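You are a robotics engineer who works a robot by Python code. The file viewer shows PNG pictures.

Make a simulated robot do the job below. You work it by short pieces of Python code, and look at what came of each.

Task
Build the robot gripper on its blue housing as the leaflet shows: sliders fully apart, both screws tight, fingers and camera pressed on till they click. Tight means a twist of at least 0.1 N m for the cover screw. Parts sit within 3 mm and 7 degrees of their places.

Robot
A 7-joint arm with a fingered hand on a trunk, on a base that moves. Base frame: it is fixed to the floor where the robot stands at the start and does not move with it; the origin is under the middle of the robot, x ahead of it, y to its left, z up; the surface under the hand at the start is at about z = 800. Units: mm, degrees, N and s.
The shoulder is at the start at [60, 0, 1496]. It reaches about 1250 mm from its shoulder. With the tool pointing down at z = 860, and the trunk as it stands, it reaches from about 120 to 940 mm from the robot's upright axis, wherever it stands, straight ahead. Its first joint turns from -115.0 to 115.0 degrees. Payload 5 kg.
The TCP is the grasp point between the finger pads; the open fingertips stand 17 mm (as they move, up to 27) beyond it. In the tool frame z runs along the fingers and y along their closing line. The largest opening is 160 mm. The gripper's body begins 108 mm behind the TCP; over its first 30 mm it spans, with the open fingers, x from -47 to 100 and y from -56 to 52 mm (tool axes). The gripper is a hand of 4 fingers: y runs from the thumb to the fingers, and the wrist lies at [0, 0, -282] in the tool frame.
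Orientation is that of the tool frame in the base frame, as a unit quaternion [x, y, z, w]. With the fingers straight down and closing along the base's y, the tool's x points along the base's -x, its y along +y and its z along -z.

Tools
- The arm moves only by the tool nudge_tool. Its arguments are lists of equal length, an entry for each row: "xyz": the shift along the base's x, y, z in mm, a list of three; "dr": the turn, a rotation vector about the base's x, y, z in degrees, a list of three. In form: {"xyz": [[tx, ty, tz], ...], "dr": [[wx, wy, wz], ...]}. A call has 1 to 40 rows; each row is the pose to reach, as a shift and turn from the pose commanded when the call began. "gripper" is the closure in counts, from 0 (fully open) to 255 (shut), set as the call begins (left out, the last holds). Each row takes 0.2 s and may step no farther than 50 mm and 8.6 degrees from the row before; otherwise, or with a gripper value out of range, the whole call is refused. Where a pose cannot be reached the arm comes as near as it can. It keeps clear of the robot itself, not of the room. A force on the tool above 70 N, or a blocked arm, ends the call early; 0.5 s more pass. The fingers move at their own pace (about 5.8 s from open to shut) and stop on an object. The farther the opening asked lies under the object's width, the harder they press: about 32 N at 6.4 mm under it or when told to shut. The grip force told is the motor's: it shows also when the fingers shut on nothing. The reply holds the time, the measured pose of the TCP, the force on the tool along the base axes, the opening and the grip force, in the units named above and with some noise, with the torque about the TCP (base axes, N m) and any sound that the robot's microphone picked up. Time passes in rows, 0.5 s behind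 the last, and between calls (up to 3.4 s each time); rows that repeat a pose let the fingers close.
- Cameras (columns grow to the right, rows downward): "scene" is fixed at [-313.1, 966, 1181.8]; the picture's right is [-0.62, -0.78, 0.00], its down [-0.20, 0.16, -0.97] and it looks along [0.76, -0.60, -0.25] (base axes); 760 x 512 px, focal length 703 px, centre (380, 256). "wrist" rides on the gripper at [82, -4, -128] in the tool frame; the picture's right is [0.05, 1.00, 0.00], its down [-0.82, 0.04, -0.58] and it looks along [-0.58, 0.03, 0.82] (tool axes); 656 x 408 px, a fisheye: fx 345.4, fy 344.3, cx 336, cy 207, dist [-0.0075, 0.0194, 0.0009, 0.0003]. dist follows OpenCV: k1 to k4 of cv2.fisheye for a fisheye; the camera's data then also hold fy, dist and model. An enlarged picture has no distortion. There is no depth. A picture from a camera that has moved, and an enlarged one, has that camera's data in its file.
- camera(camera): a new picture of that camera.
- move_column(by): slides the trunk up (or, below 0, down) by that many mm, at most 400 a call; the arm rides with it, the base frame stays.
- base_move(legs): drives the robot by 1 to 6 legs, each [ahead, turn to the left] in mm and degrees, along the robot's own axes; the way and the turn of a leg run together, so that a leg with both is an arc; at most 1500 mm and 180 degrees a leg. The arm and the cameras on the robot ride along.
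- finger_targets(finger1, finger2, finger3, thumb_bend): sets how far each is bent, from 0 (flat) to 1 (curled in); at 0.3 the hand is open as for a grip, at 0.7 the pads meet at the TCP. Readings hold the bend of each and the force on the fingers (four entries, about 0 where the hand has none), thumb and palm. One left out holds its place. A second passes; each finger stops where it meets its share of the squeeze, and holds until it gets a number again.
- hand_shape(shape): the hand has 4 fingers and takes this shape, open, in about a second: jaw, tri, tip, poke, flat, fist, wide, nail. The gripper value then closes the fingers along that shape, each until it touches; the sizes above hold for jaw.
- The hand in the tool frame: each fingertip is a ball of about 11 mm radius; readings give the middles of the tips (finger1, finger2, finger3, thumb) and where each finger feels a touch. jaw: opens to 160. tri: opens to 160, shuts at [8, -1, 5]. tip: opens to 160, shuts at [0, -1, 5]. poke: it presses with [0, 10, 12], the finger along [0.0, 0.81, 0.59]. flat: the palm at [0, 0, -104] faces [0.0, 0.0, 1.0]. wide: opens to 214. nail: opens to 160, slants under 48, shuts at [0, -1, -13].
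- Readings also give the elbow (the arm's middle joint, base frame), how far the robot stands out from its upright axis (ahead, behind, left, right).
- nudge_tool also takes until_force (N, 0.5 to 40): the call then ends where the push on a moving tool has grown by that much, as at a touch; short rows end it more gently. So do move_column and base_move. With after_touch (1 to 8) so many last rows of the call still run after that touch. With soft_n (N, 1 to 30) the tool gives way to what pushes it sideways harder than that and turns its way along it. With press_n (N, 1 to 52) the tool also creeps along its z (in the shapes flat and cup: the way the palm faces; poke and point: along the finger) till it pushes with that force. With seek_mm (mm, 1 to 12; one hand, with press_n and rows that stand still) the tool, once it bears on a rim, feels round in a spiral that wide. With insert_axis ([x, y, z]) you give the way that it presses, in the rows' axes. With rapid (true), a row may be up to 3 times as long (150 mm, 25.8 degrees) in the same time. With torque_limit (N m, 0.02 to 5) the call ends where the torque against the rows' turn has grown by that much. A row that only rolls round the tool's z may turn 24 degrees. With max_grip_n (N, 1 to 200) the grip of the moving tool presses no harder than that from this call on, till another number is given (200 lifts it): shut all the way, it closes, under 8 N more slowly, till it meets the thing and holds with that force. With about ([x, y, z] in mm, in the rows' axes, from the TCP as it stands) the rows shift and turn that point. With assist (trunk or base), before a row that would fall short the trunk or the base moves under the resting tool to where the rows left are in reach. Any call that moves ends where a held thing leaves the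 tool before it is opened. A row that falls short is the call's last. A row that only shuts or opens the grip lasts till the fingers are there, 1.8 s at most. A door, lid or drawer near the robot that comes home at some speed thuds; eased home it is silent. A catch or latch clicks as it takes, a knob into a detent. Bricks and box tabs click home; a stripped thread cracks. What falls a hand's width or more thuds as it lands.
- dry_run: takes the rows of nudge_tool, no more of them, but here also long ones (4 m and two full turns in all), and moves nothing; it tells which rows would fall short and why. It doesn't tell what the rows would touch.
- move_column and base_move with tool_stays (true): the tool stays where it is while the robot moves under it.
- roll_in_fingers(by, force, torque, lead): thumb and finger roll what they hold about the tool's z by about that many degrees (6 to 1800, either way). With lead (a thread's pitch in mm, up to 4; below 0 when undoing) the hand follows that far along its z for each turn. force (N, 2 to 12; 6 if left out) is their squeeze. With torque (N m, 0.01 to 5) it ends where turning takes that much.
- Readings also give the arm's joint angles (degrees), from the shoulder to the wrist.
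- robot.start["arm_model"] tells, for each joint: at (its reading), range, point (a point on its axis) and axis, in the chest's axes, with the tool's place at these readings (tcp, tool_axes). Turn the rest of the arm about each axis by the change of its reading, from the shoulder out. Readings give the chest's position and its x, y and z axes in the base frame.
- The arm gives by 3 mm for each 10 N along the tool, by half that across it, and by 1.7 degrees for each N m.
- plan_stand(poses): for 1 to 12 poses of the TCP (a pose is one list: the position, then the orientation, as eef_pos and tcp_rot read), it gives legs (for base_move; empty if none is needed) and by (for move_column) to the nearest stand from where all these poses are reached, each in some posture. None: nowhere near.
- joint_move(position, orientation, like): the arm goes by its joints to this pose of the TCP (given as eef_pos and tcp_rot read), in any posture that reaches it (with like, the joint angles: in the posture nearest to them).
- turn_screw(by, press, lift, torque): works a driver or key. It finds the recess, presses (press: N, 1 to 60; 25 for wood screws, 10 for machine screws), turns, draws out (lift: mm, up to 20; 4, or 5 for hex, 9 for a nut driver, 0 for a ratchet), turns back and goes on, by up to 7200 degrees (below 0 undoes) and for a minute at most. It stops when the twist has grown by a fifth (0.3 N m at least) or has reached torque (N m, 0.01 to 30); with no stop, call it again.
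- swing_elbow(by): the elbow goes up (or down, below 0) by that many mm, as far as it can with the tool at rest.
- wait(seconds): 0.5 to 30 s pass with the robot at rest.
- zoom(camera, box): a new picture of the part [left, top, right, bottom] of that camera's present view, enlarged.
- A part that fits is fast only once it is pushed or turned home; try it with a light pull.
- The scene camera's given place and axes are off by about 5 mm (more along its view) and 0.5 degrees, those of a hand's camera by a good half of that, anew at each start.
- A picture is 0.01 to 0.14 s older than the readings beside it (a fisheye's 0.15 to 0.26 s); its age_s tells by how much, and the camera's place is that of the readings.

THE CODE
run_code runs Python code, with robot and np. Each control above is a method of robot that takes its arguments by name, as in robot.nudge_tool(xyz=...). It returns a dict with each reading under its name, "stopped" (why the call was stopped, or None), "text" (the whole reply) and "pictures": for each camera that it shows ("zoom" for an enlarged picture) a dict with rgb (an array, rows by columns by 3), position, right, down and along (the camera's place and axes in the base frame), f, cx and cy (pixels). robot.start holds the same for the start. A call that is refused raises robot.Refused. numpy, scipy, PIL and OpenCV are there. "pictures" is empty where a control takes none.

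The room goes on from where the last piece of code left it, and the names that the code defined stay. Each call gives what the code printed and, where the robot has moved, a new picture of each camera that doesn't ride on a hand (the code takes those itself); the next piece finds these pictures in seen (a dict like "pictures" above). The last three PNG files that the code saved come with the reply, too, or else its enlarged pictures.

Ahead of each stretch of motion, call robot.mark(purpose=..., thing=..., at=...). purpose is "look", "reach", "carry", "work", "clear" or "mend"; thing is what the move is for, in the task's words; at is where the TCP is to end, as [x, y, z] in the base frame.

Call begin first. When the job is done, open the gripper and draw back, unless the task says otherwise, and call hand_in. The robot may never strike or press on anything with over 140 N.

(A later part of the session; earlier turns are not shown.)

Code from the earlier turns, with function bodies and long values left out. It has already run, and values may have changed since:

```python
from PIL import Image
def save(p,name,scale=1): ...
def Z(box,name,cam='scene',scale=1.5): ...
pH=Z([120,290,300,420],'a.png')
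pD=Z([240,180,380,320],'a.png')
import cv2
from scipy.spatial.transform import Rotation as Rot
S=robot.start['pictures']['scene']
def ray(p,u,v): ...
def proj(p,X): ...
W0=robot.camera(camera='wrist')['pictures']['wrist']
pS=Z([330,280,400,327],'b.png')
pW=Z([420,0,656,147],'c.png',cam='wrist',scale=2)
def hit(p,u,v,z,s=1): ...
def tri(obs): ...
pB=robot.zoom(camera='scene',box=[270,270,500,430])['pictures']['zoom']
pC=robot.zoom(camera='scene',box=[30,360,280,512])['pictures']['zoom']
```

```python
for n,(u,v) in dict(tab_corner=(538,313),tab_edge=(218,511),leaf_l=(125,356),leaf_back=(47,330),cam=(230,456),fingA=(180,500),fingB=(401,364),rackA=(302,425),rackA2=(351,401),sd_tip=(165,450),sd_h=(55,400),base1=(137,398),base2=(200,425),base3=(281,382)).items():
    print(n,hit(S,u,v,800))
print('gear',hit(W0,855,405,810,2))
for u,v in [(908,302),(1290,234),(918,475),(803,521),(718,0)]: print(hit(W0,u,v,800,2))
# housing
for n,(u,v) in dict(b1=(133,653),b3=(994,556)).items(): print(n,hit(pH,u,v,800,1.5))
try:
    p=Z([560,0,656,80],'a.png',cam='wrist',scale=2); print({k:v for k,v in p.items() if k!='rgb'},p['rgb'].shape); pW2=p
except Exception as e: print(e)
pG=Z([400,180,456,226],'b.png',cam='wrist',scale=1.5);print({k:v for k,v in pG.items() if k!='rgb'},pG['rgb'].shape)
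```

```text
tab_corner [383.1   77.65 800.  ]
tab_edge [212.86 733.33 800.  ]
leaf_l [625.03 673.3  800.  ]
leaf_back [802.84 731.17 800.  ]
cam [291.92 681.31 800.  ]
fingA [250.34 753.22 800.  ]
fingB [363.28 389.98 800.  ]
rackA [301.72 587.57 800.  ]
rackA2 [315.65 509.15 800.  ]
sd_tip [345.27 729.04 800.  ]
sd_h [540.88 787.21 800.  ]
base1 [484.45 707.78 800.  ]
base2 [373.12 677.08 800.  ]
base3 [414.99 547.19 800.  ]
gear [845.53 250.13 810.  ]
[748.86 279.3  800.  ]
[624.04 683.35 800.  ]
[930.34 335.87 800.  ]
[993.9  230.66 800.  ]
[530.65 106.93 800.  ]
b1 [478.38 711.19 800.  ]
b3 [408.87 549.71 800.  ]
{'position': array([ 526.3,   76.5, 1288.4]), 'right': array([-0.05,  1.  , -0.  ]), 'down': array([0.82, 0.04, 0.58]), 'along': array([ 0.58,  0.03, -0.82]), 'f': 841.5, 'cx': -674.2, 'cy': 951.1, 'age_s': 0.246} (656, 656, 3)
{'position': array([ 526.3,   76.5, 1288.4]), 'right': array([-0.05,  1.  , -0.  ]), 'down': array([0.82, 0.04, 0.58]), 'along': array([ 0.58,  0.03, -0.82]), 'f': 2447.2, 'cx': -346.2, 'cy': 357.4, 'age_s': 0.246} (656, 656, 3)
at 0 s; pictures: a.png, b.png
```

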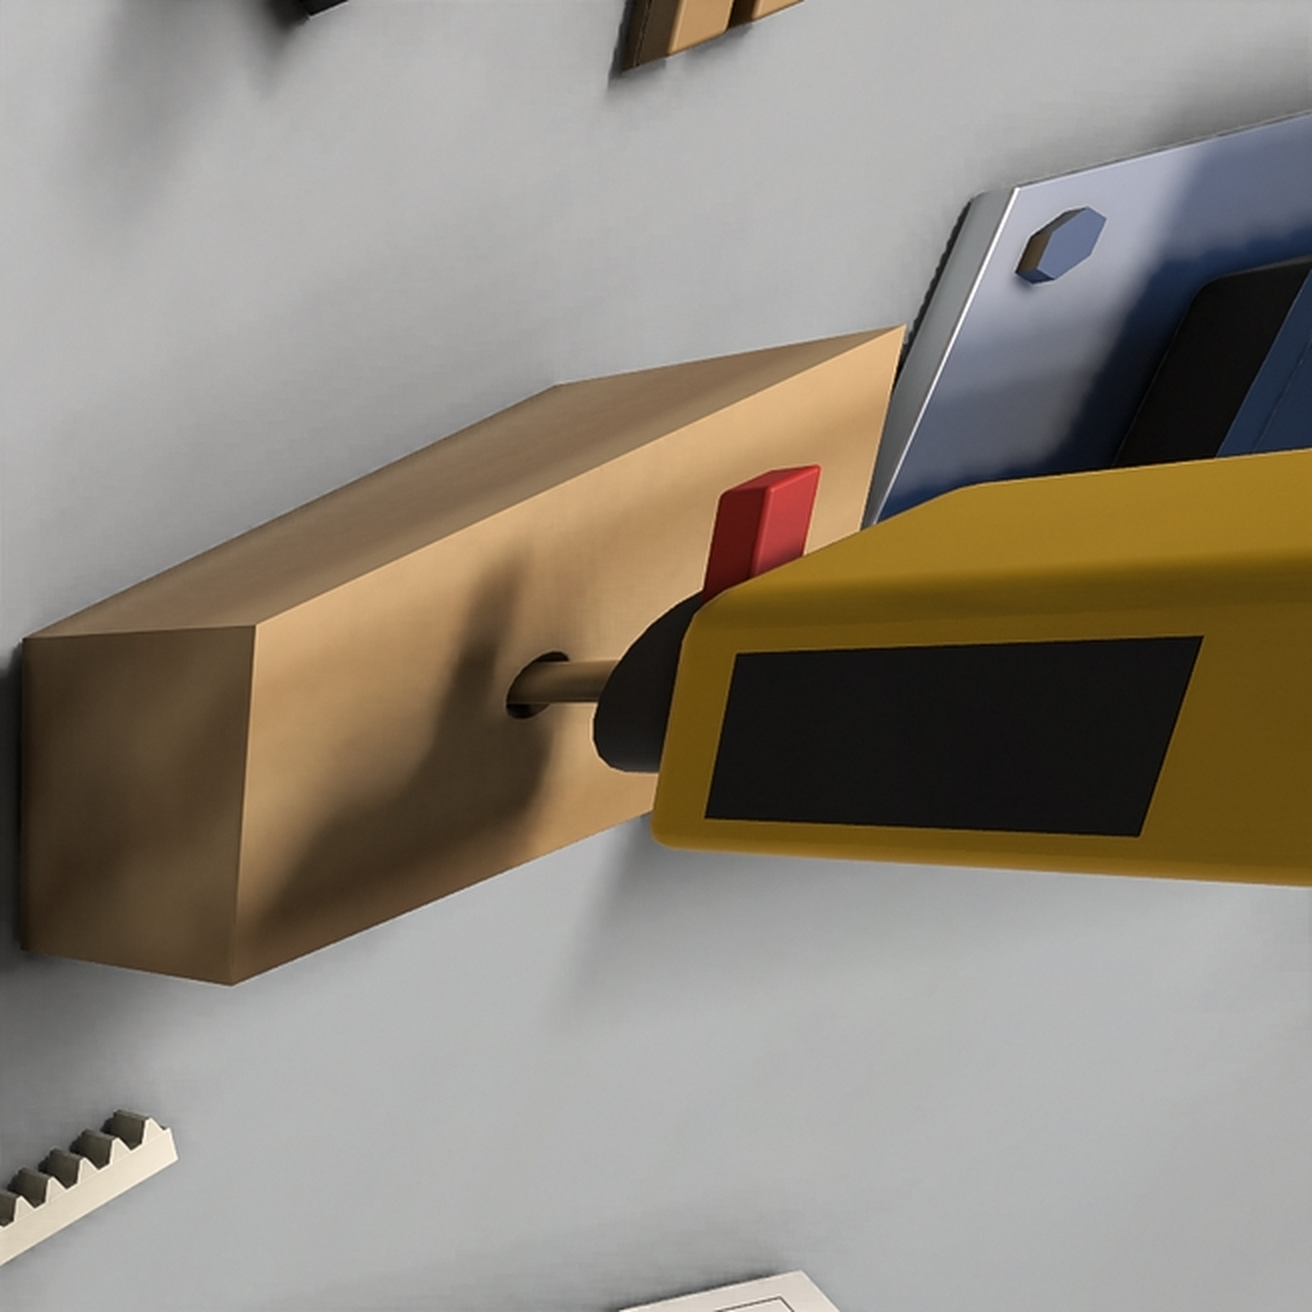

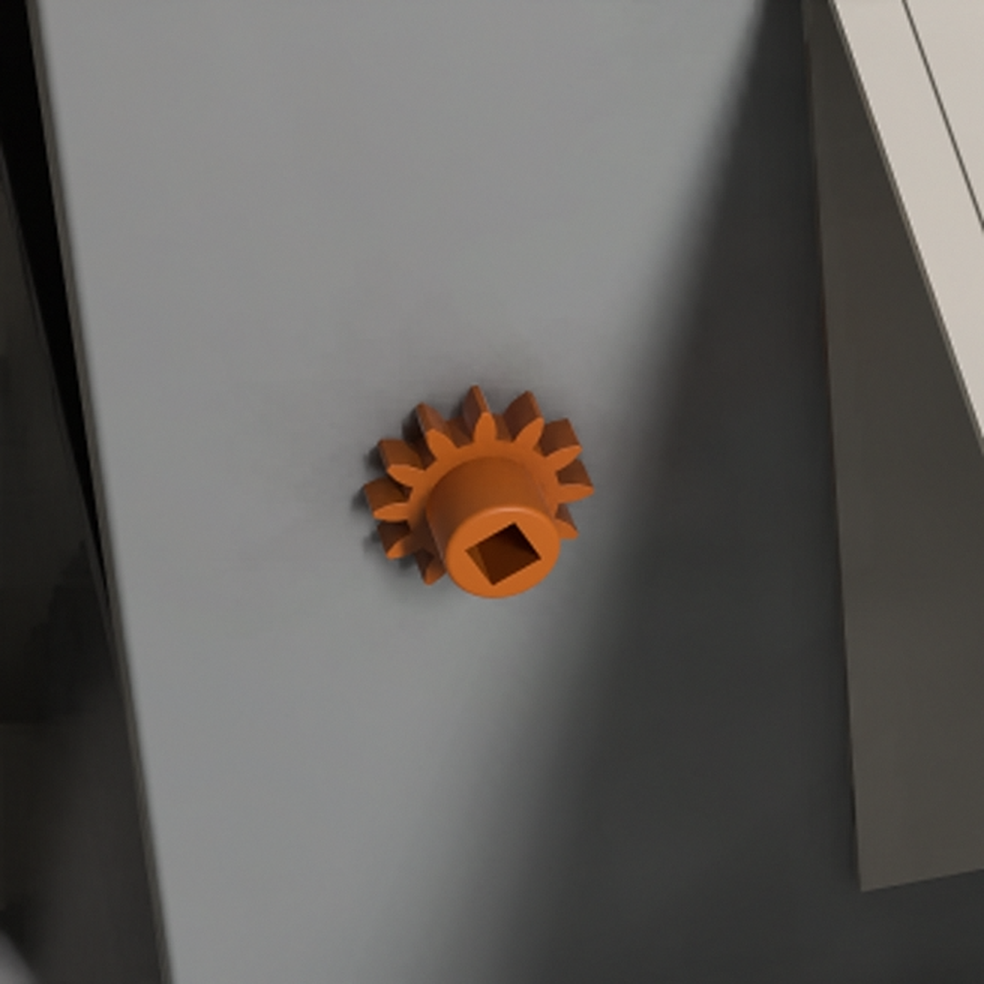

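```python
for z in (870,875,880,885):
    C=np.array([hit(pH,u,v,z,1.5) for u,v in [(114,268),(687,77),(956,149),(385,365)]])
    print(z,C.mean(0),[round(np.linalg.norm(C[i]-C[(i+1)%4]),1) for i in range(4)],[round(np.degrees(np.arctan2(*(C[(i+1)%4]-C[i])[[1,0]])),1) for i in range(4)], np.linalg.norm(hit(pH,440,171,z,1.5)-hit(pH,667,242,z,1.5)))
for i in range(5):
    r=robot.camera(camera='wrist'); print({k:v for k,v in r.items() if k not in('pictures','text')}, r['pictures']['wrist']['position'],r['pictures']['wrist']['along'].tolist())
print(r['text'])
import os; print(os.listdir('.'))
print([m for m in dir(robot) if not m.startswith('_')])
```

```text
870 [489.99 609.29 870.  ] [np.float64(156.8), np.float64(88.0), np.float64(158.0), np.float64(88.5)] [np.float64(-75.1), np.float64(-164.4), np.float64(105.1), np.float64(14.8)] 74.62964763603125
875 [477.11 615.01 875.  ] [np.float64(154.3), np.float64(86.6), np.float64(155.5), np.float64(87.1)] [np.float64(-75.1), np.float64(-164.4), np.float64(105.1), np.float64(14.8)] 73.43289254244502
880 [464.23 620.73 880.  ] [np.float64(151.8), np.float64(85.2), np.float64(153.0), np.float64(85.7)] [np.float64(-75.1), np.float64(-164.4), np.float64(105.1), np.float64(14.8)] 72.23613744885891
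885 [451.35 626.45 885.  ] [np.float64(149.3), np.float64(83.7), np.float64(150.4), np.float64(84.3)] [np.float64(-75.1), np.float64(-164.4), np.float64(105.1), np.float64(14.8)] 71.03938235527293
{'stopped': None, 'taken': ''} [ 526.3   76.5 1288.4] [0.5756, 0.029, -0.8172]
{'stopped': None, 'taken': ''} [ 526.3   76.5 1288.4] [0.5756, 0.029, -0.8172]
{'stopped': None, 'taken': ''} [ 526.3   76.5 1288.4] [0.5756, 0.029, -0.8172]
{'stopped': None, 'taken': ''} [ 526.3   76.5 1288.4] [0.5756, 0.029, -0.8172]
{'stopped': None, 'taken': ''} [ 526.3   76.5 1288.4] [0.5756, 0.029, -0.8172]
taken
['now.json', '.link', '.new', 'a.png', '.mark', 'c.png', '.shown', 'printed.txt', 'pics', 'b.png']
['Refused', 'start']
at 0 s; pictures: none, as the robot has not moved
```

```python
pWa=Z([320,352,380,392],'a.png')
pSh=Z([170,305,250,359],'b.png')
pRa=Z([290,382,360,429],'c.png')
for u,v in [(322,519),(445,543),(490,512)]: print(hit(pB,u,v,800,1.5))
o,d=ray(pD,541/1.5,70/1.5); t=np.dot(np.array([500.5,453.3])-o[:2],d[:2])/np.dot(d[:2],d[:2]); print('driver top',o+t*d)
```

```text
[382.95 488.11 800.  ]
[350.09 471.29 800.  ]
[358.26 449.9  800.  ]
driver top [ 498.76  450.57 1023.51]
at 0 s; pictures: a.png, b.png, c.png
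```

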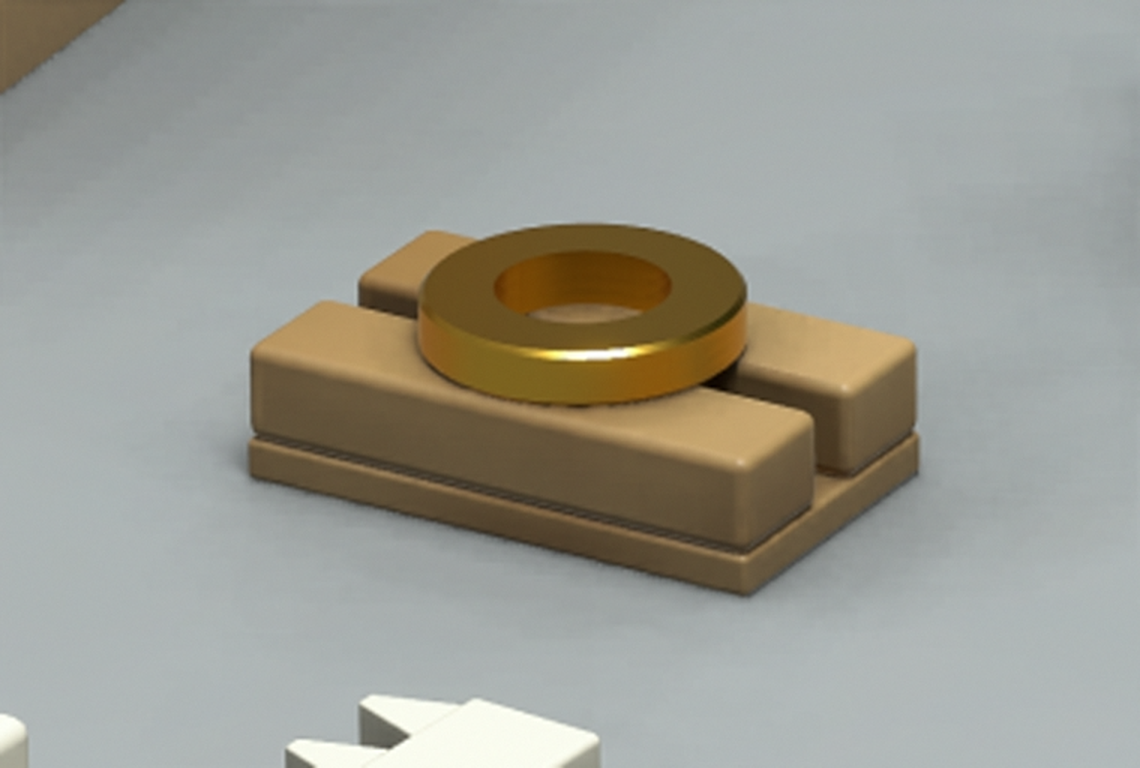

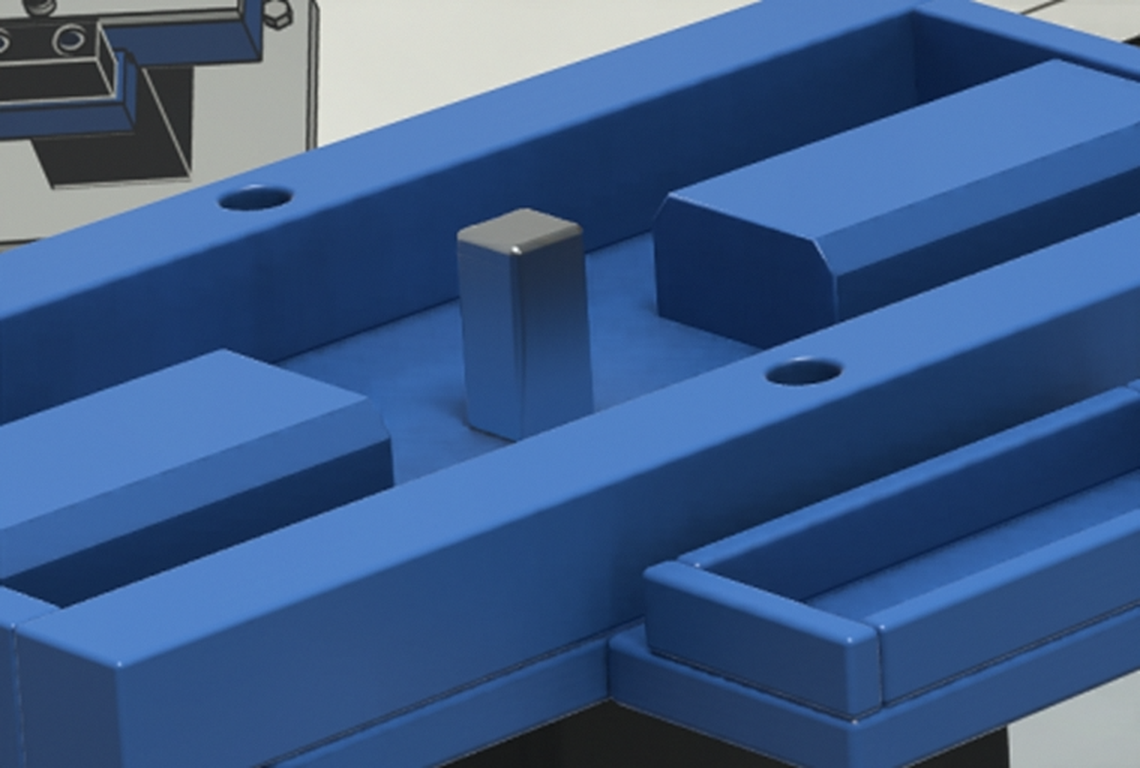

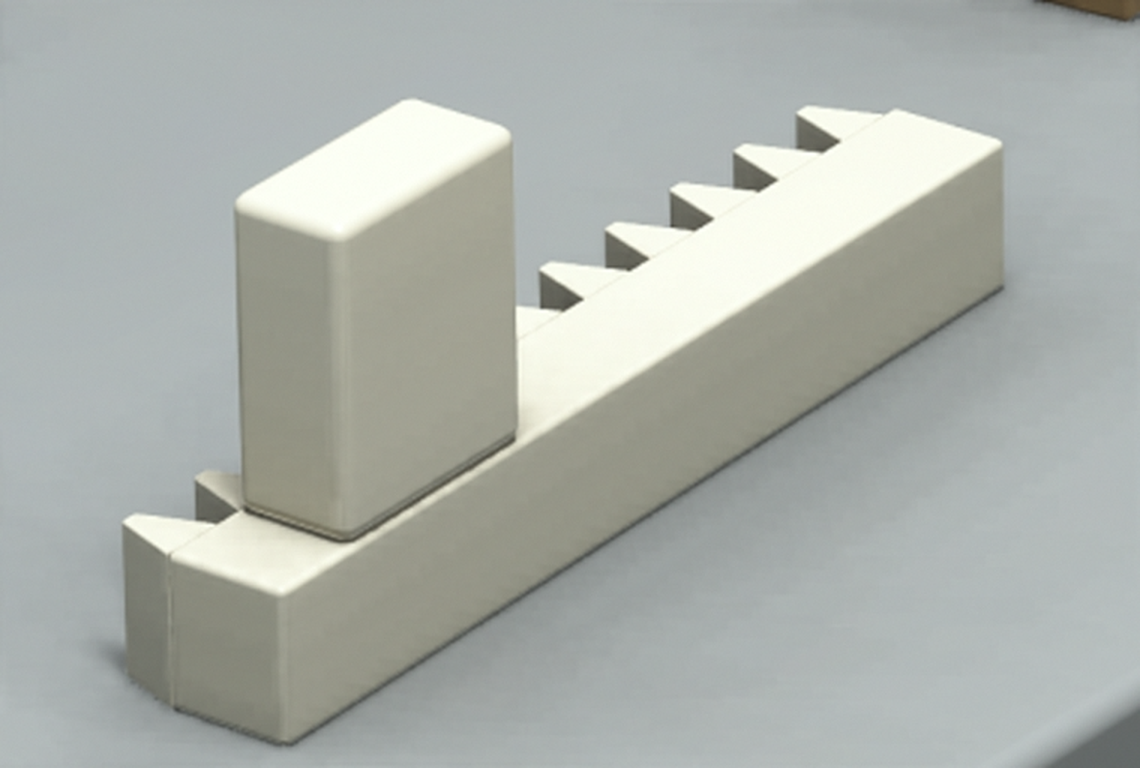

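```python
R0=Rot.from_quat([0,1,0,0])
def RZ(a): return Rot.from_euler('z',a,degrees=True)
def YAW(a): return RZ(a)*R0
st=dict(p=np.array([607.0,80.0,1161.3]),R=R0,last=robot.start)
LOG=[]
def G(mm): return int(round(np.clip(255*(1-mm/160),0,255)))
def show(r,full=False):
    st['last']=r
    if 'eef_pos' in r:
        LOG.append((st['p'].copy(),st['R'],r))
        e=(Rot.from_quat(r['tcp_rot'])*st['R'].inv()).as_rotvec(degrees=True)
        print('t',r['time'],'cmd',st['p'],'meas',r['eef_pos'],'rerr',e,'F',r['wrist_force'],'T',r['torque'],'gap',r['finger_gap'],'grip',r['grasp_force'],'stop',r['stopped'])
        ex={k:v for k,v in r.items() if k not in robot.start and k not in('pictures','text')}
        if ex: print('  ',ex)
    if full: print(r['text'])
    return r
def path(wps,step=35,rstep=6,nmin=2):
    # wps: list of (pos,R); smooth rows through the waypoints
    P=[st['p']]+[np.array(w[0],float) for w in wps]; Rs=[st['R']]
    for w in wps: Rs.append(w[1] if w[1] is not None else Rs[-1])
    L=[max(np.linalg.norm(P[i+1]-P[i])/step,np.degrees((Rs[i+1]*Rs[i].inv()).magnitude())/rstep,1e-6) for i in range(len(wps))]
    c=np.r_[0,np.cumsum(L)]; n=max(nmin,int(np.ceil(c[-1]+1.5)))
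    w=np.ones(n)
    if n>=4: w[0]=.5; w[-1]=.35; w[-2]=.7
    s=np.cumsum(w)/w.sum()*c[-1]; out=[]
    for x in s:
        i=min(np.searchsorted(c,x,side='right')-1,len(L)-1); f=min((x-c[i])/L[i],1)
        out.append((P[i]+(P[i+1]-P[i])*f,Rot.from_rotvec((Rs[i+1]*Rs[i].inv()).as_rotvec()*f)*Rs[i]))
    return out
def rows(ps): return dict(xyz=[(p-st['p']).tolist() for p,R in ps],dr=[(R*st['R'].inv()).as_rotvec(degrees=True).tolist() for p,R in ps])
def go(wps,step=35,rstep=6,hold=0,nmin=2,full=False,**kw):
    ps=path(wps,step,rstep,nmin); ps+= [ps[-1]]*hold
    r=robot.nudge_tool(**rows(ps),**kw)
    if r['stopped'] or 'press_n' in kw or 'soft_n' in kw:
        st['p']=np.array(r['eef_pos'],float); st['R']=ps[-1][1]
    else: st['p'],st['R']=ps[-1]
    return show(r,full)
def dry(wps):
    r=robot.dry_run(**rows([(np.array(p,float),R) for p,R in wps])); print(r['text'])
def wr(name=None,scale=2):
    p=robot.camera(camera='wrist')['pictures']['wrist']
    if name: save(p,name,scale)
    return p
dry([([385,440,1080],YAW(25)),([376,467,810],YAW(25)),([443,630,900],YAW(25)),([255,735,830],YAW(15)),([845,250,830],YAW(15))])
robot.mark(purpose='reach',thing='washer',at=[376,467,810])
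show(robot.hand_shape(shape='nail'),True)
r=go([([380,455,1070],YAW(25))],gripper=G(36),hold=1,full=True)
W1=wr('a.png'); print({k:v for k,v in W1.items() if k!='rgb'})
```

```text
every row is in reach
fingertips at the last pose, as now bent (base frame): [[793.0, 329.0, 823.0], [821.0, 337.0, 823.0], [850.0, 345.0, 823.0], [869.0, 161.0, 826.0]]
t 0.9 cmd [ 607.    80.  1161.3] meas [607.4, 80.2, 1161.7] rerr [0. 0. 0.] F [-0.3, 0.9, 0.7] T [0.05, 0.0, -0.06] gap 160.3 grip 0.0 stop None
time: 0.9
eef_pos: [607.4, 80.2, 1161.7]
tcp_rot: [0.0, 1.0, 0.0, 0.0]
wrist_force: [-0.3, 0.9, 0.7]
torque: [0.05, 0.0, -0.06]
finger_gap: 160.3
grasp_force: 0.0
shape: nail
bend: [0.03, 0.3, 0.03, 0.25]
finger forces: [0.0, 0.0, 0.0, 0.2, 0.0, 0.1]
fingertips: [[29.3, 121.9, -14.0], [0.1, 90.1, 6.6], [-30.6, 122.5, -13.0], [0.4, -93.4, 3.9]]
joint angles: [-10.3, 38.9, -2.4, 120.1, 4.2, 21.1, -85.5]
elbow: [399.8, 61.0, 1855.4]
trunk travel left (down, up): [-851.0, 139.0]
robot x, y, heading: [0.7, -1.3, -0.1]
stands out: [662.0, 310.0, 422.0, 350.0]
chest position: [-0.0, -1.3, 1495.8]
chest axes: [[1.0, 0.0, -0.0001], [0.0, 1.0, -0.0001], [0.0001, 0.0001, 1.0]]
t 4.5 cmd [ 380.  455. 1070.] meas [380.2, 455.3, 1070.8] rerr [-0.06 -0.25 -0.29] F [-0.1, 0.6, 0.0] T [0.0, 0.02, 0.0] gap 36.8 grip 0.0 stop None
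   {"joints allow a turn about the tool's z of": [290.0, -170.0]}
time: 4.5
eef_pos: [380.2, 455.3, 1070.8]
tcp_rot: [-0.214, 0.977, -0.001, 0.002]
wrist_force: [-0.1, 0.6, 0.0]
torque: [0.0, 0.02, 0.0]
finger_gap: 36.8
grasp_force: 0.0
shape: nail
bend: [0.02, 0.66, 0.02, 0.51]
finger forces: [0.0, 0.0, 0.0, 0.1, 0.0, 0.1]
fingertips: [[29.8, 125.1, -14.9], [0.0, 28.5, -12.6], [-29.8, 125.3, -14.9], [-0.9, -30.2, -14.3]]
joint angles: [-56.9, 49.1, -2.0, 117.5, 5.4, 13.4, -64.5]
elbow: [285.9, 339.4, 1791.7]
joints allow a turn about the tool's z of: [290.0, -170.0]
trunk travel left (down, up): [-851.0, 139.0]
robot x, y, heading: [0.7, -1.3, -0.1]
stands out: [443.0, 310.0, 599.0, 350.0]
chest position: [0.3, -1.3, 1496.2]
chest axes: [[1.0, 0.0, -0.0003], [0.0, 1.0, -0.0001], [0.0003, 0.0001, 1.0]]
{'position': array([ 308.8,  417.5, 1198.2]), 'right': array([-0.47,  0.89, -0.  ]), 'down': array([0.72, 0.38, 0.58]), 'along': array([ 0.52,  0.27, -0.81]), 'f': 345.4, 'cx': 336.0, 'cy': 207.0, 'fy': 344.3, 'dist': array([-0.01,  0.02,  0.  ,  0.  ]), 'model': 'fisheye', 'age_s': 0.235}
at 4 s; pictures: scene, a.png
```

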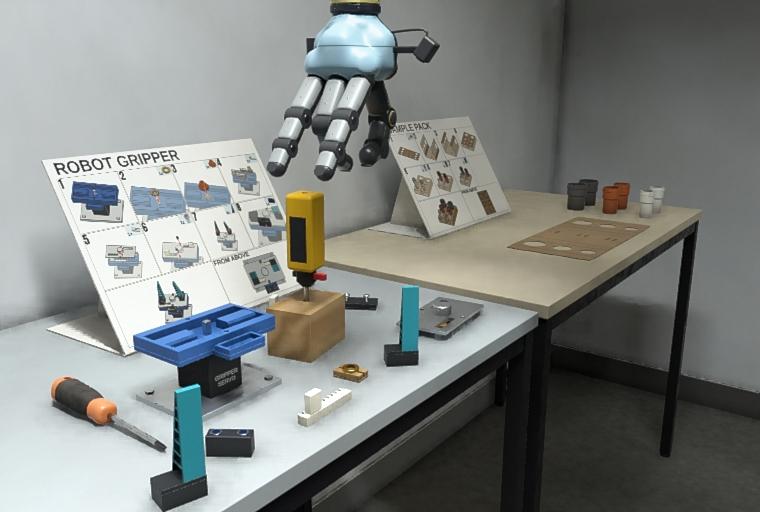

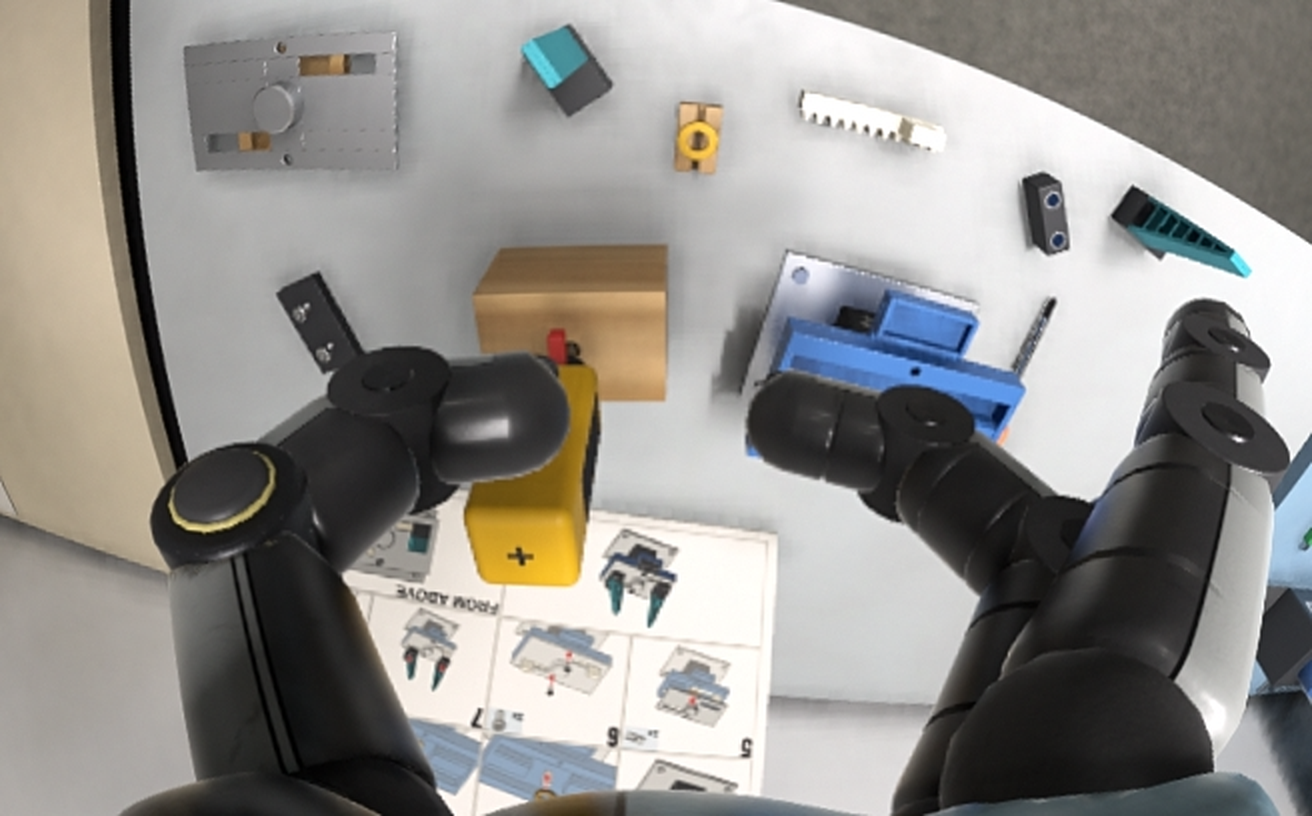

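```python
PIC={}
def zat(X,size,key,cam='wrist',name=None,scale=1.5,base=None):
    b=base if base is not None else (S if cam=='scene' else wr())
    u,v=proj(b,X)[0]; d=np.linalg.norm(np.array(X)-b['position']); h=size/2/d*b['f']
    H,Wd=b['rgb'].shape[:2]
    hv=h*(512/760 if cam=='scene' else 1)
    u=np.clip(u,h,Wd-h); v=np.clip(v,hv,H-hv)
    p=robot.zoom(camera=cam,box=[int(round(u-h)),int(round(v-hv)),int(round(u+h)),int(round(v+hv))])['pictures']['zoom']
    p['cam']=cam; p['eef']=np.array(st['last']['eef_pos']); p['q']=np.array(st['last']['tcp_rot']); p['cp']=st['p'].copy(); p['cR']=st['R']; p['t']=st['last']['time']
    PIC[key]=p
    if name: save(p,name,scale)
    return p
print(W1['position'],W1['right'].tolist(),W1['down'].tolist(),W1['along'].tolist())
for W,r in((W0,robot.start),(W1,st['last'])):
    R=Rot.from_quat(r['tcp_rot']); print(R.inv().apply(W['position']-np.array(r['eef_pos'])), R.inv().apply([W['right'],W['down'],W['along']]).round(4).tolist())
zat([455,230,814],190,'w1_cover',name='a.png')
zat([420,620,870],190,'w1_hous',name='b.png')
zat([372,430,820],170,'w1_wash',name='c.png')
zat([600,290,820],80,'w1_screws'); zat([315,550,810],110,'w1_rackA'); zat([295,680,820],80,'w1_cam'); zat([260,735,850],140,'w1_fingA'); zat([500,453,950],200,'w1_drv'); zat([372,385,850],80,'w1_fingB'); zat([376,467,812],70,'w1_washer');zat([700,560,870],350,'w1_leaf');
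```

```text
[ 308.8  417.5 1198.2] [-0.4651, 0.8852, -0.0033] [0.7199, 0.3804, 0.5806] [0.5153, 0.2676, -0.8142]
[  81.1   -3.7 -126.7] [[0.0517, 0.9987, 0.001], [-0.8161, 0.0428, -0.5763], [-0.5756, 0.029, 0.8172]]
[  80.22   -4.85 -127.67] [[0.0525, 0.9986, 0.0003], [-0.815, 0.043, -0.5779], [-0.5771, 0.03, 0.8161]]
at 4 s; pictures: a.png, b.png, c.png
```

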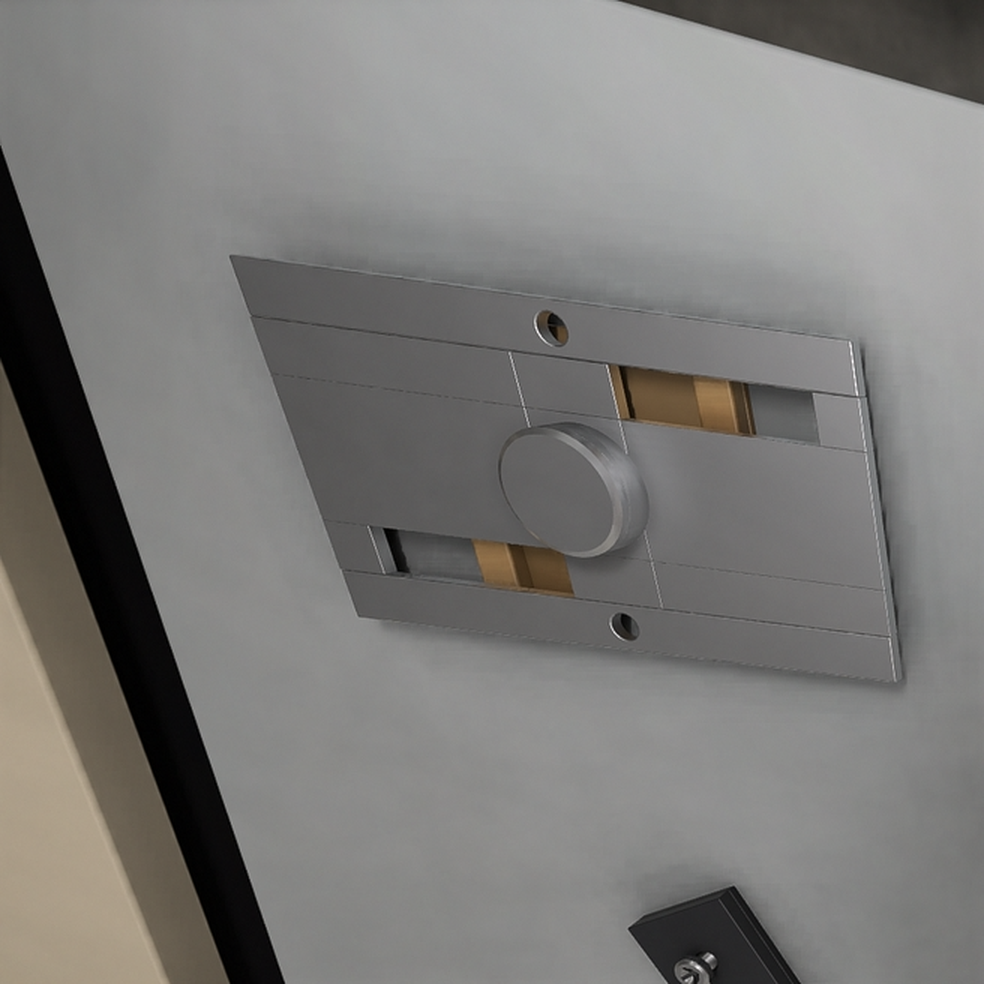

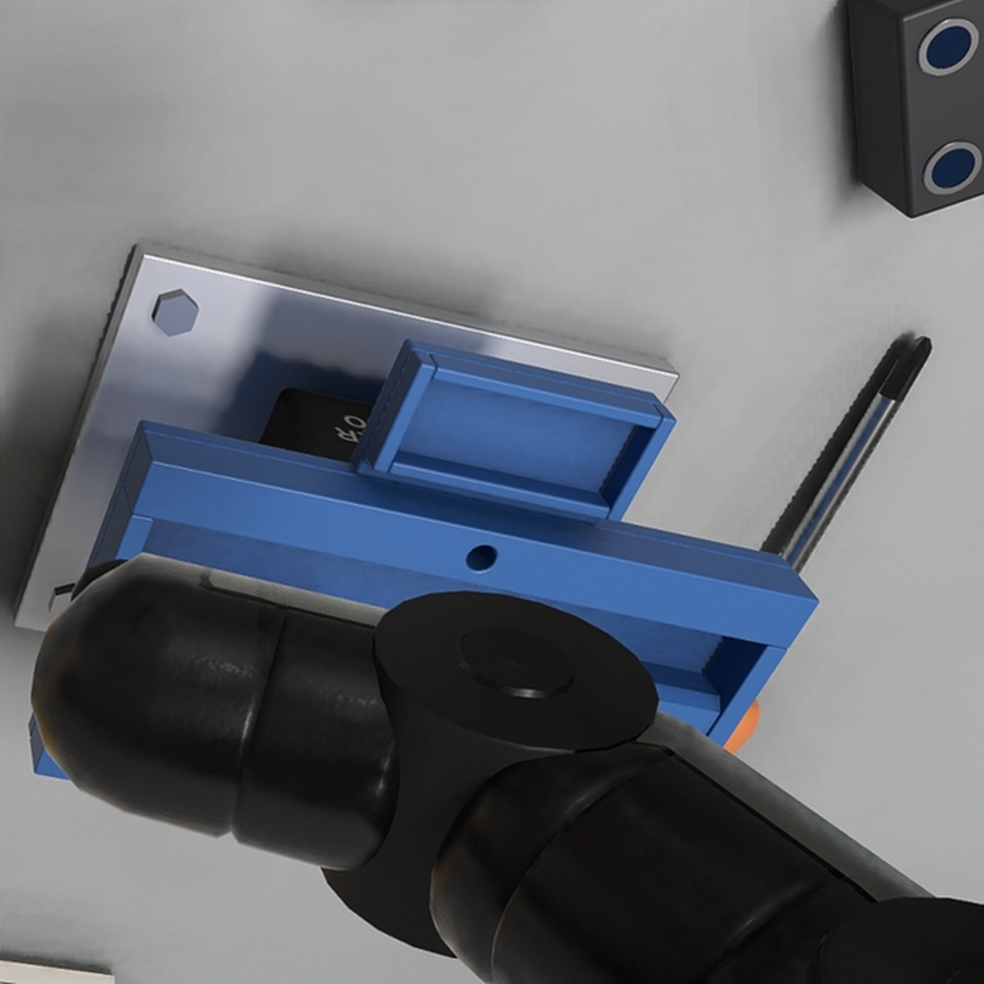

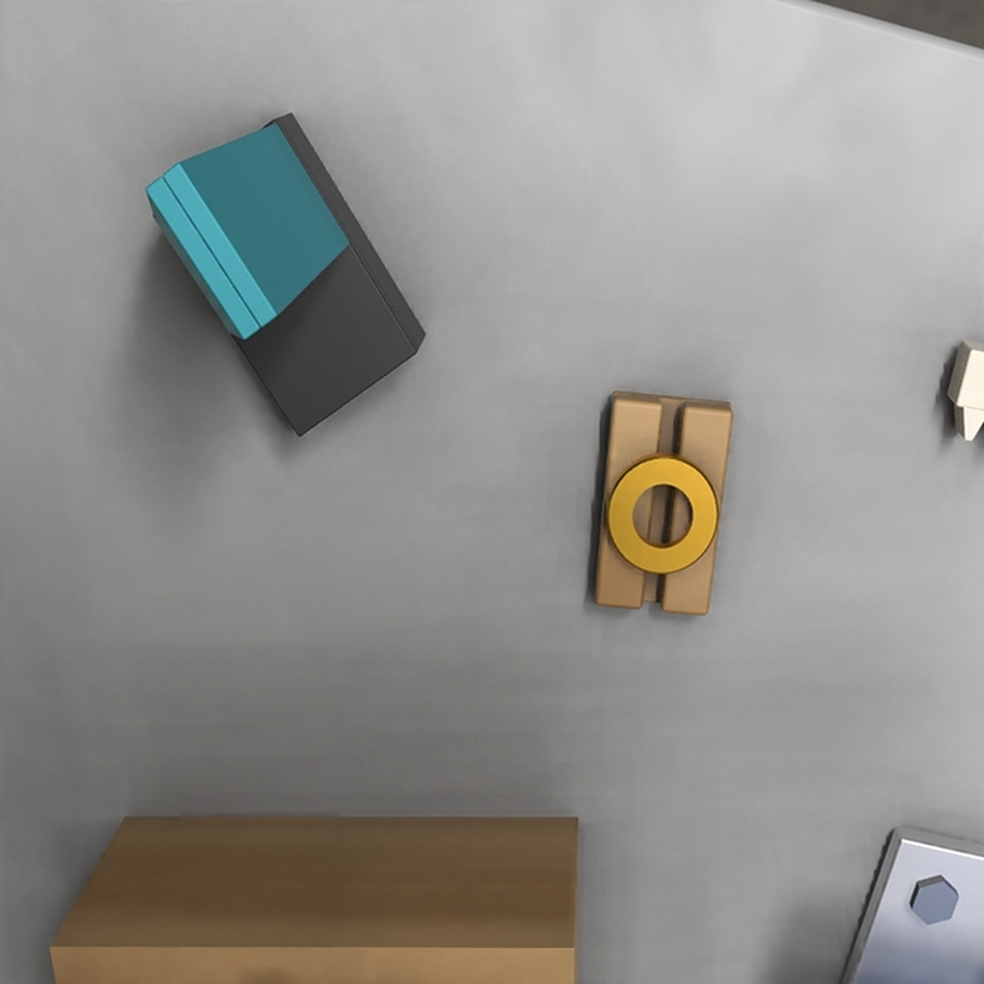

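```python
from scipy.optimize import least_squares
for k,p in dict(pB=pB,pC=pC,pD=pD,pH=pH,pS=pS,pWa=pWa,pSh=pSh,pRa=pRa,S=S).items(): p['cam']='scene'; PIC[k]=p
for k,p in dict(pW=pW,pW2=pW2,pG=pG,W0=W0,W1=W1).items(): p['cam']='wrist'; PIC[k]=p
def camR(p):
    A=np.array([p['right'],p['down'],p['along']],float).T; U,_,Vt=np.linalg.svd(A); return U@Vt
MOUNT=R0.inv().as_matrix()@camR(W0); MPOS=np.array([82.,-4,-128])
def tool(p):
    R=camR(p)@MOUNT.T; return np.array(p['position'])-R@MPOS,Rot.from_matrix(R)
CAL=dict(scene=np.zeros(6),wrist=np.zeros(6))
def fix(p,cal=None):
    if isinstance(p,str): p=PIC[p]
    cam=p.get('cam') or ('scene' if p['position'][0]<-300 else 'wrist')
    c=(cal or CAL)[cam]; A=camR(p); q=dict(p)
    q['position']=np.array(p['position'])+A@c[:3]; A=A@Rot.from_rotvec(c[3:6],degrees=True).as_matrix()
    q['right'],q['down'],q['along']=A.T; return q
OBS={}
def ob(n,*l): OBS.setdefault(n,[]).extend([(k,u/s,v/s) for k,u,v,s in l])
ob('cv_h1',('pW',191,207,2),('pB',941,225,1.5),('w1_cover',551,328,1.5))
ob('cv_h2',('pW',203,463,2),('pB',747,188,1.5),('w1_cover',624,626,1.5))
ob('cv_nl',('pW',430,78,2),('pB',860,297,1.5),('w1_cover',849,340,1.5))
ob('cv_fl',('pW',415,404,2),('pB',624,254,1.5),('w1_cover',895,682,1.5))
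ob('cv_fr',('pW',9,559,2),('pB',829,129,1.5),('w1_cover',358,616,1.5))
ob('cv_nr',('pB',1047,166,1.5),('w1_cover',230,255,1.5))
ob('bl_br',('pW2',23,639,2),('pB',379,324,1.5),('w1_wash',125,817,1.5))
ob('bl_bl',('pW2',555,385,2),('pB',217,446,1.5),('w1_wash',578,817,1.5))
ob('bl_tr',('pW2',255,625,2),('pD',761,622,1.5),('w1_wash',50,947,1.5))
ob('bl_tl',('pW2',905,324,2),('pD',570,741,1.5),('w1_wash',575,948,1.5))
ob('washer',('pW',1010,60,2),('pWa',583,287,1.5),('w1_wash',662,516,1.5))
ob('bolt',('pW2',1072,244,2),('pH',916,508,1.5),('w1_hous',177,315,1.5))
ob('h_near',('pSh',804,371,1.5),('w1_hous',481,557,1.5))
ob('h_nr',('pH',956,149,1.5),('w1_hous',151,461,1.5))
ob('h_nl',('pH',385,365,1.5),('w1_hous',819,602,1.5))
ob('lens1',('pC',971,404,1.5),('w1_hous',948,46,1.5))
ob('lens2',('pC',848,402,1.5),('w1_hous',952,168,1.5))
ob('screw1',('pS',595,238,1.5),('pW',217,766,2),('w1_cover',691,974,1.5))
def BA(verbose=True):
    names=[n for n in OBS if len(OBS[n])>1]
    X0=np.array([tri([(fix(k),u,v,1) for k,u,v in OBS[n]])[0] for n in names])
    def res(x,detail=False):
        cal=dict(scene=x[:6],wrist=x[6:12]); X=x[12:].reshape(-1,3); F={}; out=[];D={}
        for n,Xi in zip(names,X):
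            for k,u,v in OBS[n]:
                if k not in F: F[k]=fix(k,cal)
                o,d=ray(F[k],u,v); w=Xi-o; e=w-d*(w@d); sig=0.1+np.linalg.norm(w)*0.0003
                out.append(e/sig); D.setdefault(n,[]).append((k,round(float(np.linalg.norm(e)),2)))
        if detail: return D
        out.append(x[:6]/np.array([5,5,8,.5,.5,.5])); out.append(x[6:12]/np.array([3,3,4,.3,.3,.3]))
        return np.concatenate(out)
    s=least_squares(res,np.r_[CAL['scene'],CAL['wrist'],X0.ravel()])
    CAL['scene']=s.x[:6];CAL['wrist']=s.x[6:12]
    sd=np.sqrt(np.diag(np.linalg.inv(s.jac.T@s.jac)))
    print('cost',s.cost,CAL,'sd',sd[:12]); D=res(s.x,True)
    PT.update(dict(zip(names,s.x[12:].reshape(-1,3))))
    if verbose:
        for i,n in enumerate(names): print(n,PT[n],sd[12+3*i:15+3*i],D[n])
PT={}
BA()
print(tool(W0)[0],tool(W1)[0],(tool(W1)[1]*st['R'].inv()).as_rotvec(degrees=True))
```

```text
cost 14.213433053776182 {'scene': array([-4.18, -6.59, -1.27, -0.4 ,  0.05, -0.12]), 'wrist': array([ 1.97, -3.27,  0.92,  0.19, -0.08,  0.12])} sd [3.27 3.34 3.56 0.14 0.18 0.22 2.35 2.51 3.26 0.18 0.15 0.12]
cv_h1 [420.19 220.32 813.47] [2.75 2.54 3.66] [('pW', 0.16), ('pB', 0.1), ('w1_cover', 0.11)]
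cv_h2 [486.25 245.34 813.27] [2.95 2.73 3.64] [('pW', 0.1), ('pB', 0.5), ('w1_cover', 0.08)]
cv_nl [388.1  287.37 814.11] [2.7  2.61 3.59] [('pW', 0.09), ('pB', 0.17), ('w1_cover', 0.04)]
cv_fl [465.8  317.04 813.15] [2.93 2.84 3.56] [('pW', 0.28), ('pB', 0.72), ('w1_cover', 0.24)]
cv_fr [518.72 178.3  812.55] [3.02 2.67 3.73] [('pW', 0.41), ('pB', 0.52), ('w1_cover', 0.29)]
cv_nr [440.76 149.06 813.06] [2.82 2.54 3.82] [('pB', 0.26), ('w1_cover', 0.08)]
bl_br [492.53 393.89 799.09] [3.07 3.07 3.53] [('pW2', 0.02), ('pB', 0.03), ('w1_wash', 0.01)]
bl_bl [444.08 485.89 799.47] [3.02 3.18 3.46] [('pW2', 0.13), ('pB', 0.11), ('w1_wash', 0.11)]
bl_tr [492.56 393.76 868.23] [3.   2.99 3.42] [('pW2', 0.06), ('pD', 0.15), ('w1_wash', 0.05)]
bl_tl [444.27 486.   868.54] [2.97 3.09 3.36] [('pW2', 0.14), ('pD', 0.13), ('w1_wash', 0.05)]
washer [375.41 469.59 813.17] [2.83 2.99 3.43] [('pW', 0.35), ('pWa', 0.13), ('w1_wash', 0.21)]
bolt [420.04 565.8  811.4 ] [3.04 3.31 3.41] [('pW2', 0.06), ('pH', 0.1), ('w1_hous', 0.05)]
h_near [413.13 623.09 887.72] [3.06 3.35 3.3 ] [('pSh', 0.22), ('w1_hous', 0.08)]
h_nr [425.98 549.46 887.79] [3.   3.19 3.31] [('pH', 0.11), ('w1_hous', 0.03)]
h_nl [388.42 693.29 888.06] [3.1 3.5 3.3] [('pH', 0.32), ('w1_hous', 0.14)]
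lens1 [290.85 669.83 824.45] [2.87 3.36 3.33] [('pC', 0.02), ('w1_hous', 0.01)]
lens2 [309.06 691.21 824.37] [2.94 3.45 3.34] [('pC', 0.03), ('w1_hous', 0.02)]
screw1 [586.72 280.83 819.14] [3.25 3.02 3.62] [('pS', 0.61), ('pW', 0.18), ('w1_cover', 0.31)]
[ 608.3   80.5 1160.4] [ 382.32  455.51 1070.63] [ 0.02 -0.33 -0.25]
at 4 s; pictures: none, as the robot has not moved
```

```python
tp,tR=tool(W1)
def T2B(x,p): 
    tp,tR=tool(p); return tp+tR.apply(x)
def over(key,pts=(),lines=(),circ=(),name='a.png',scale=1.5,gamma=1,crop=None):
    p=fix(key); im=p['rgb']
    if gamma!=1: im=(255*(im/255.)**gamma).astype(np.uint8)
    im=cv2.resize(im,None,fx=scale,fy=scale,interpolation=cv2.INTER_CUBIC).copy()
    f=lambda uv:(int(round((uv[0]*scale-.5)*16)),int(round((uv[1]*scale-.5)*16)))
    for X in pts: cv2.circle(im,f(proj(p,X)[0]),40,(255,0,0),1,cv2.LINE_AA,4)
    for L in lines:
        uv=proj(p,L)
        for a,b in zip(uv[:-1],uv[1:]): cv2.line(im,f(a),f(b),(255,0,255),1,cv2.LINE_AA,4)
    if crop: im=im[crop[1]:crop[3],crop[0]:crop[2]]
    Image.fromarray(im).save(name)
def sph(key,C,r):
    o=fix(key)['position']; d=C-o; D=np.linalg.norm(d); d=d/D; a=np.cross(d,[0,0,1]); a/=np.linalg.norm(a); b=np.cross(d,a)
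    t=np.linspace(0,2*np.pi,61); rr=r*np.sqrt(1-r*r/D/D)
    return C-d*r*r/D+rr*(np.outer(np.cos(t),a)+np.outer(np.sin(t),b))
zat(T2B([0,0,-13],W1),100,'w1_tips'); zat(T2B([0,45,-25],W1),200,'s1_tips',cam='scene'); zat(T2B([30,125,-15],W1),60,'w1_f1')
tips=[T2B(x,W1) for x in st['last']['fingertips']]
for k,n in (('w1_tips','a.png'),('s1_tips','b.png'),('w1_f1','c.png')):
    over(k,pts=tips,lines=[sph(k,t,11) for t in tips],name=n,gamma=.6)
```

```text
at 4 s; pictures: a.png, b.png, c.png
```

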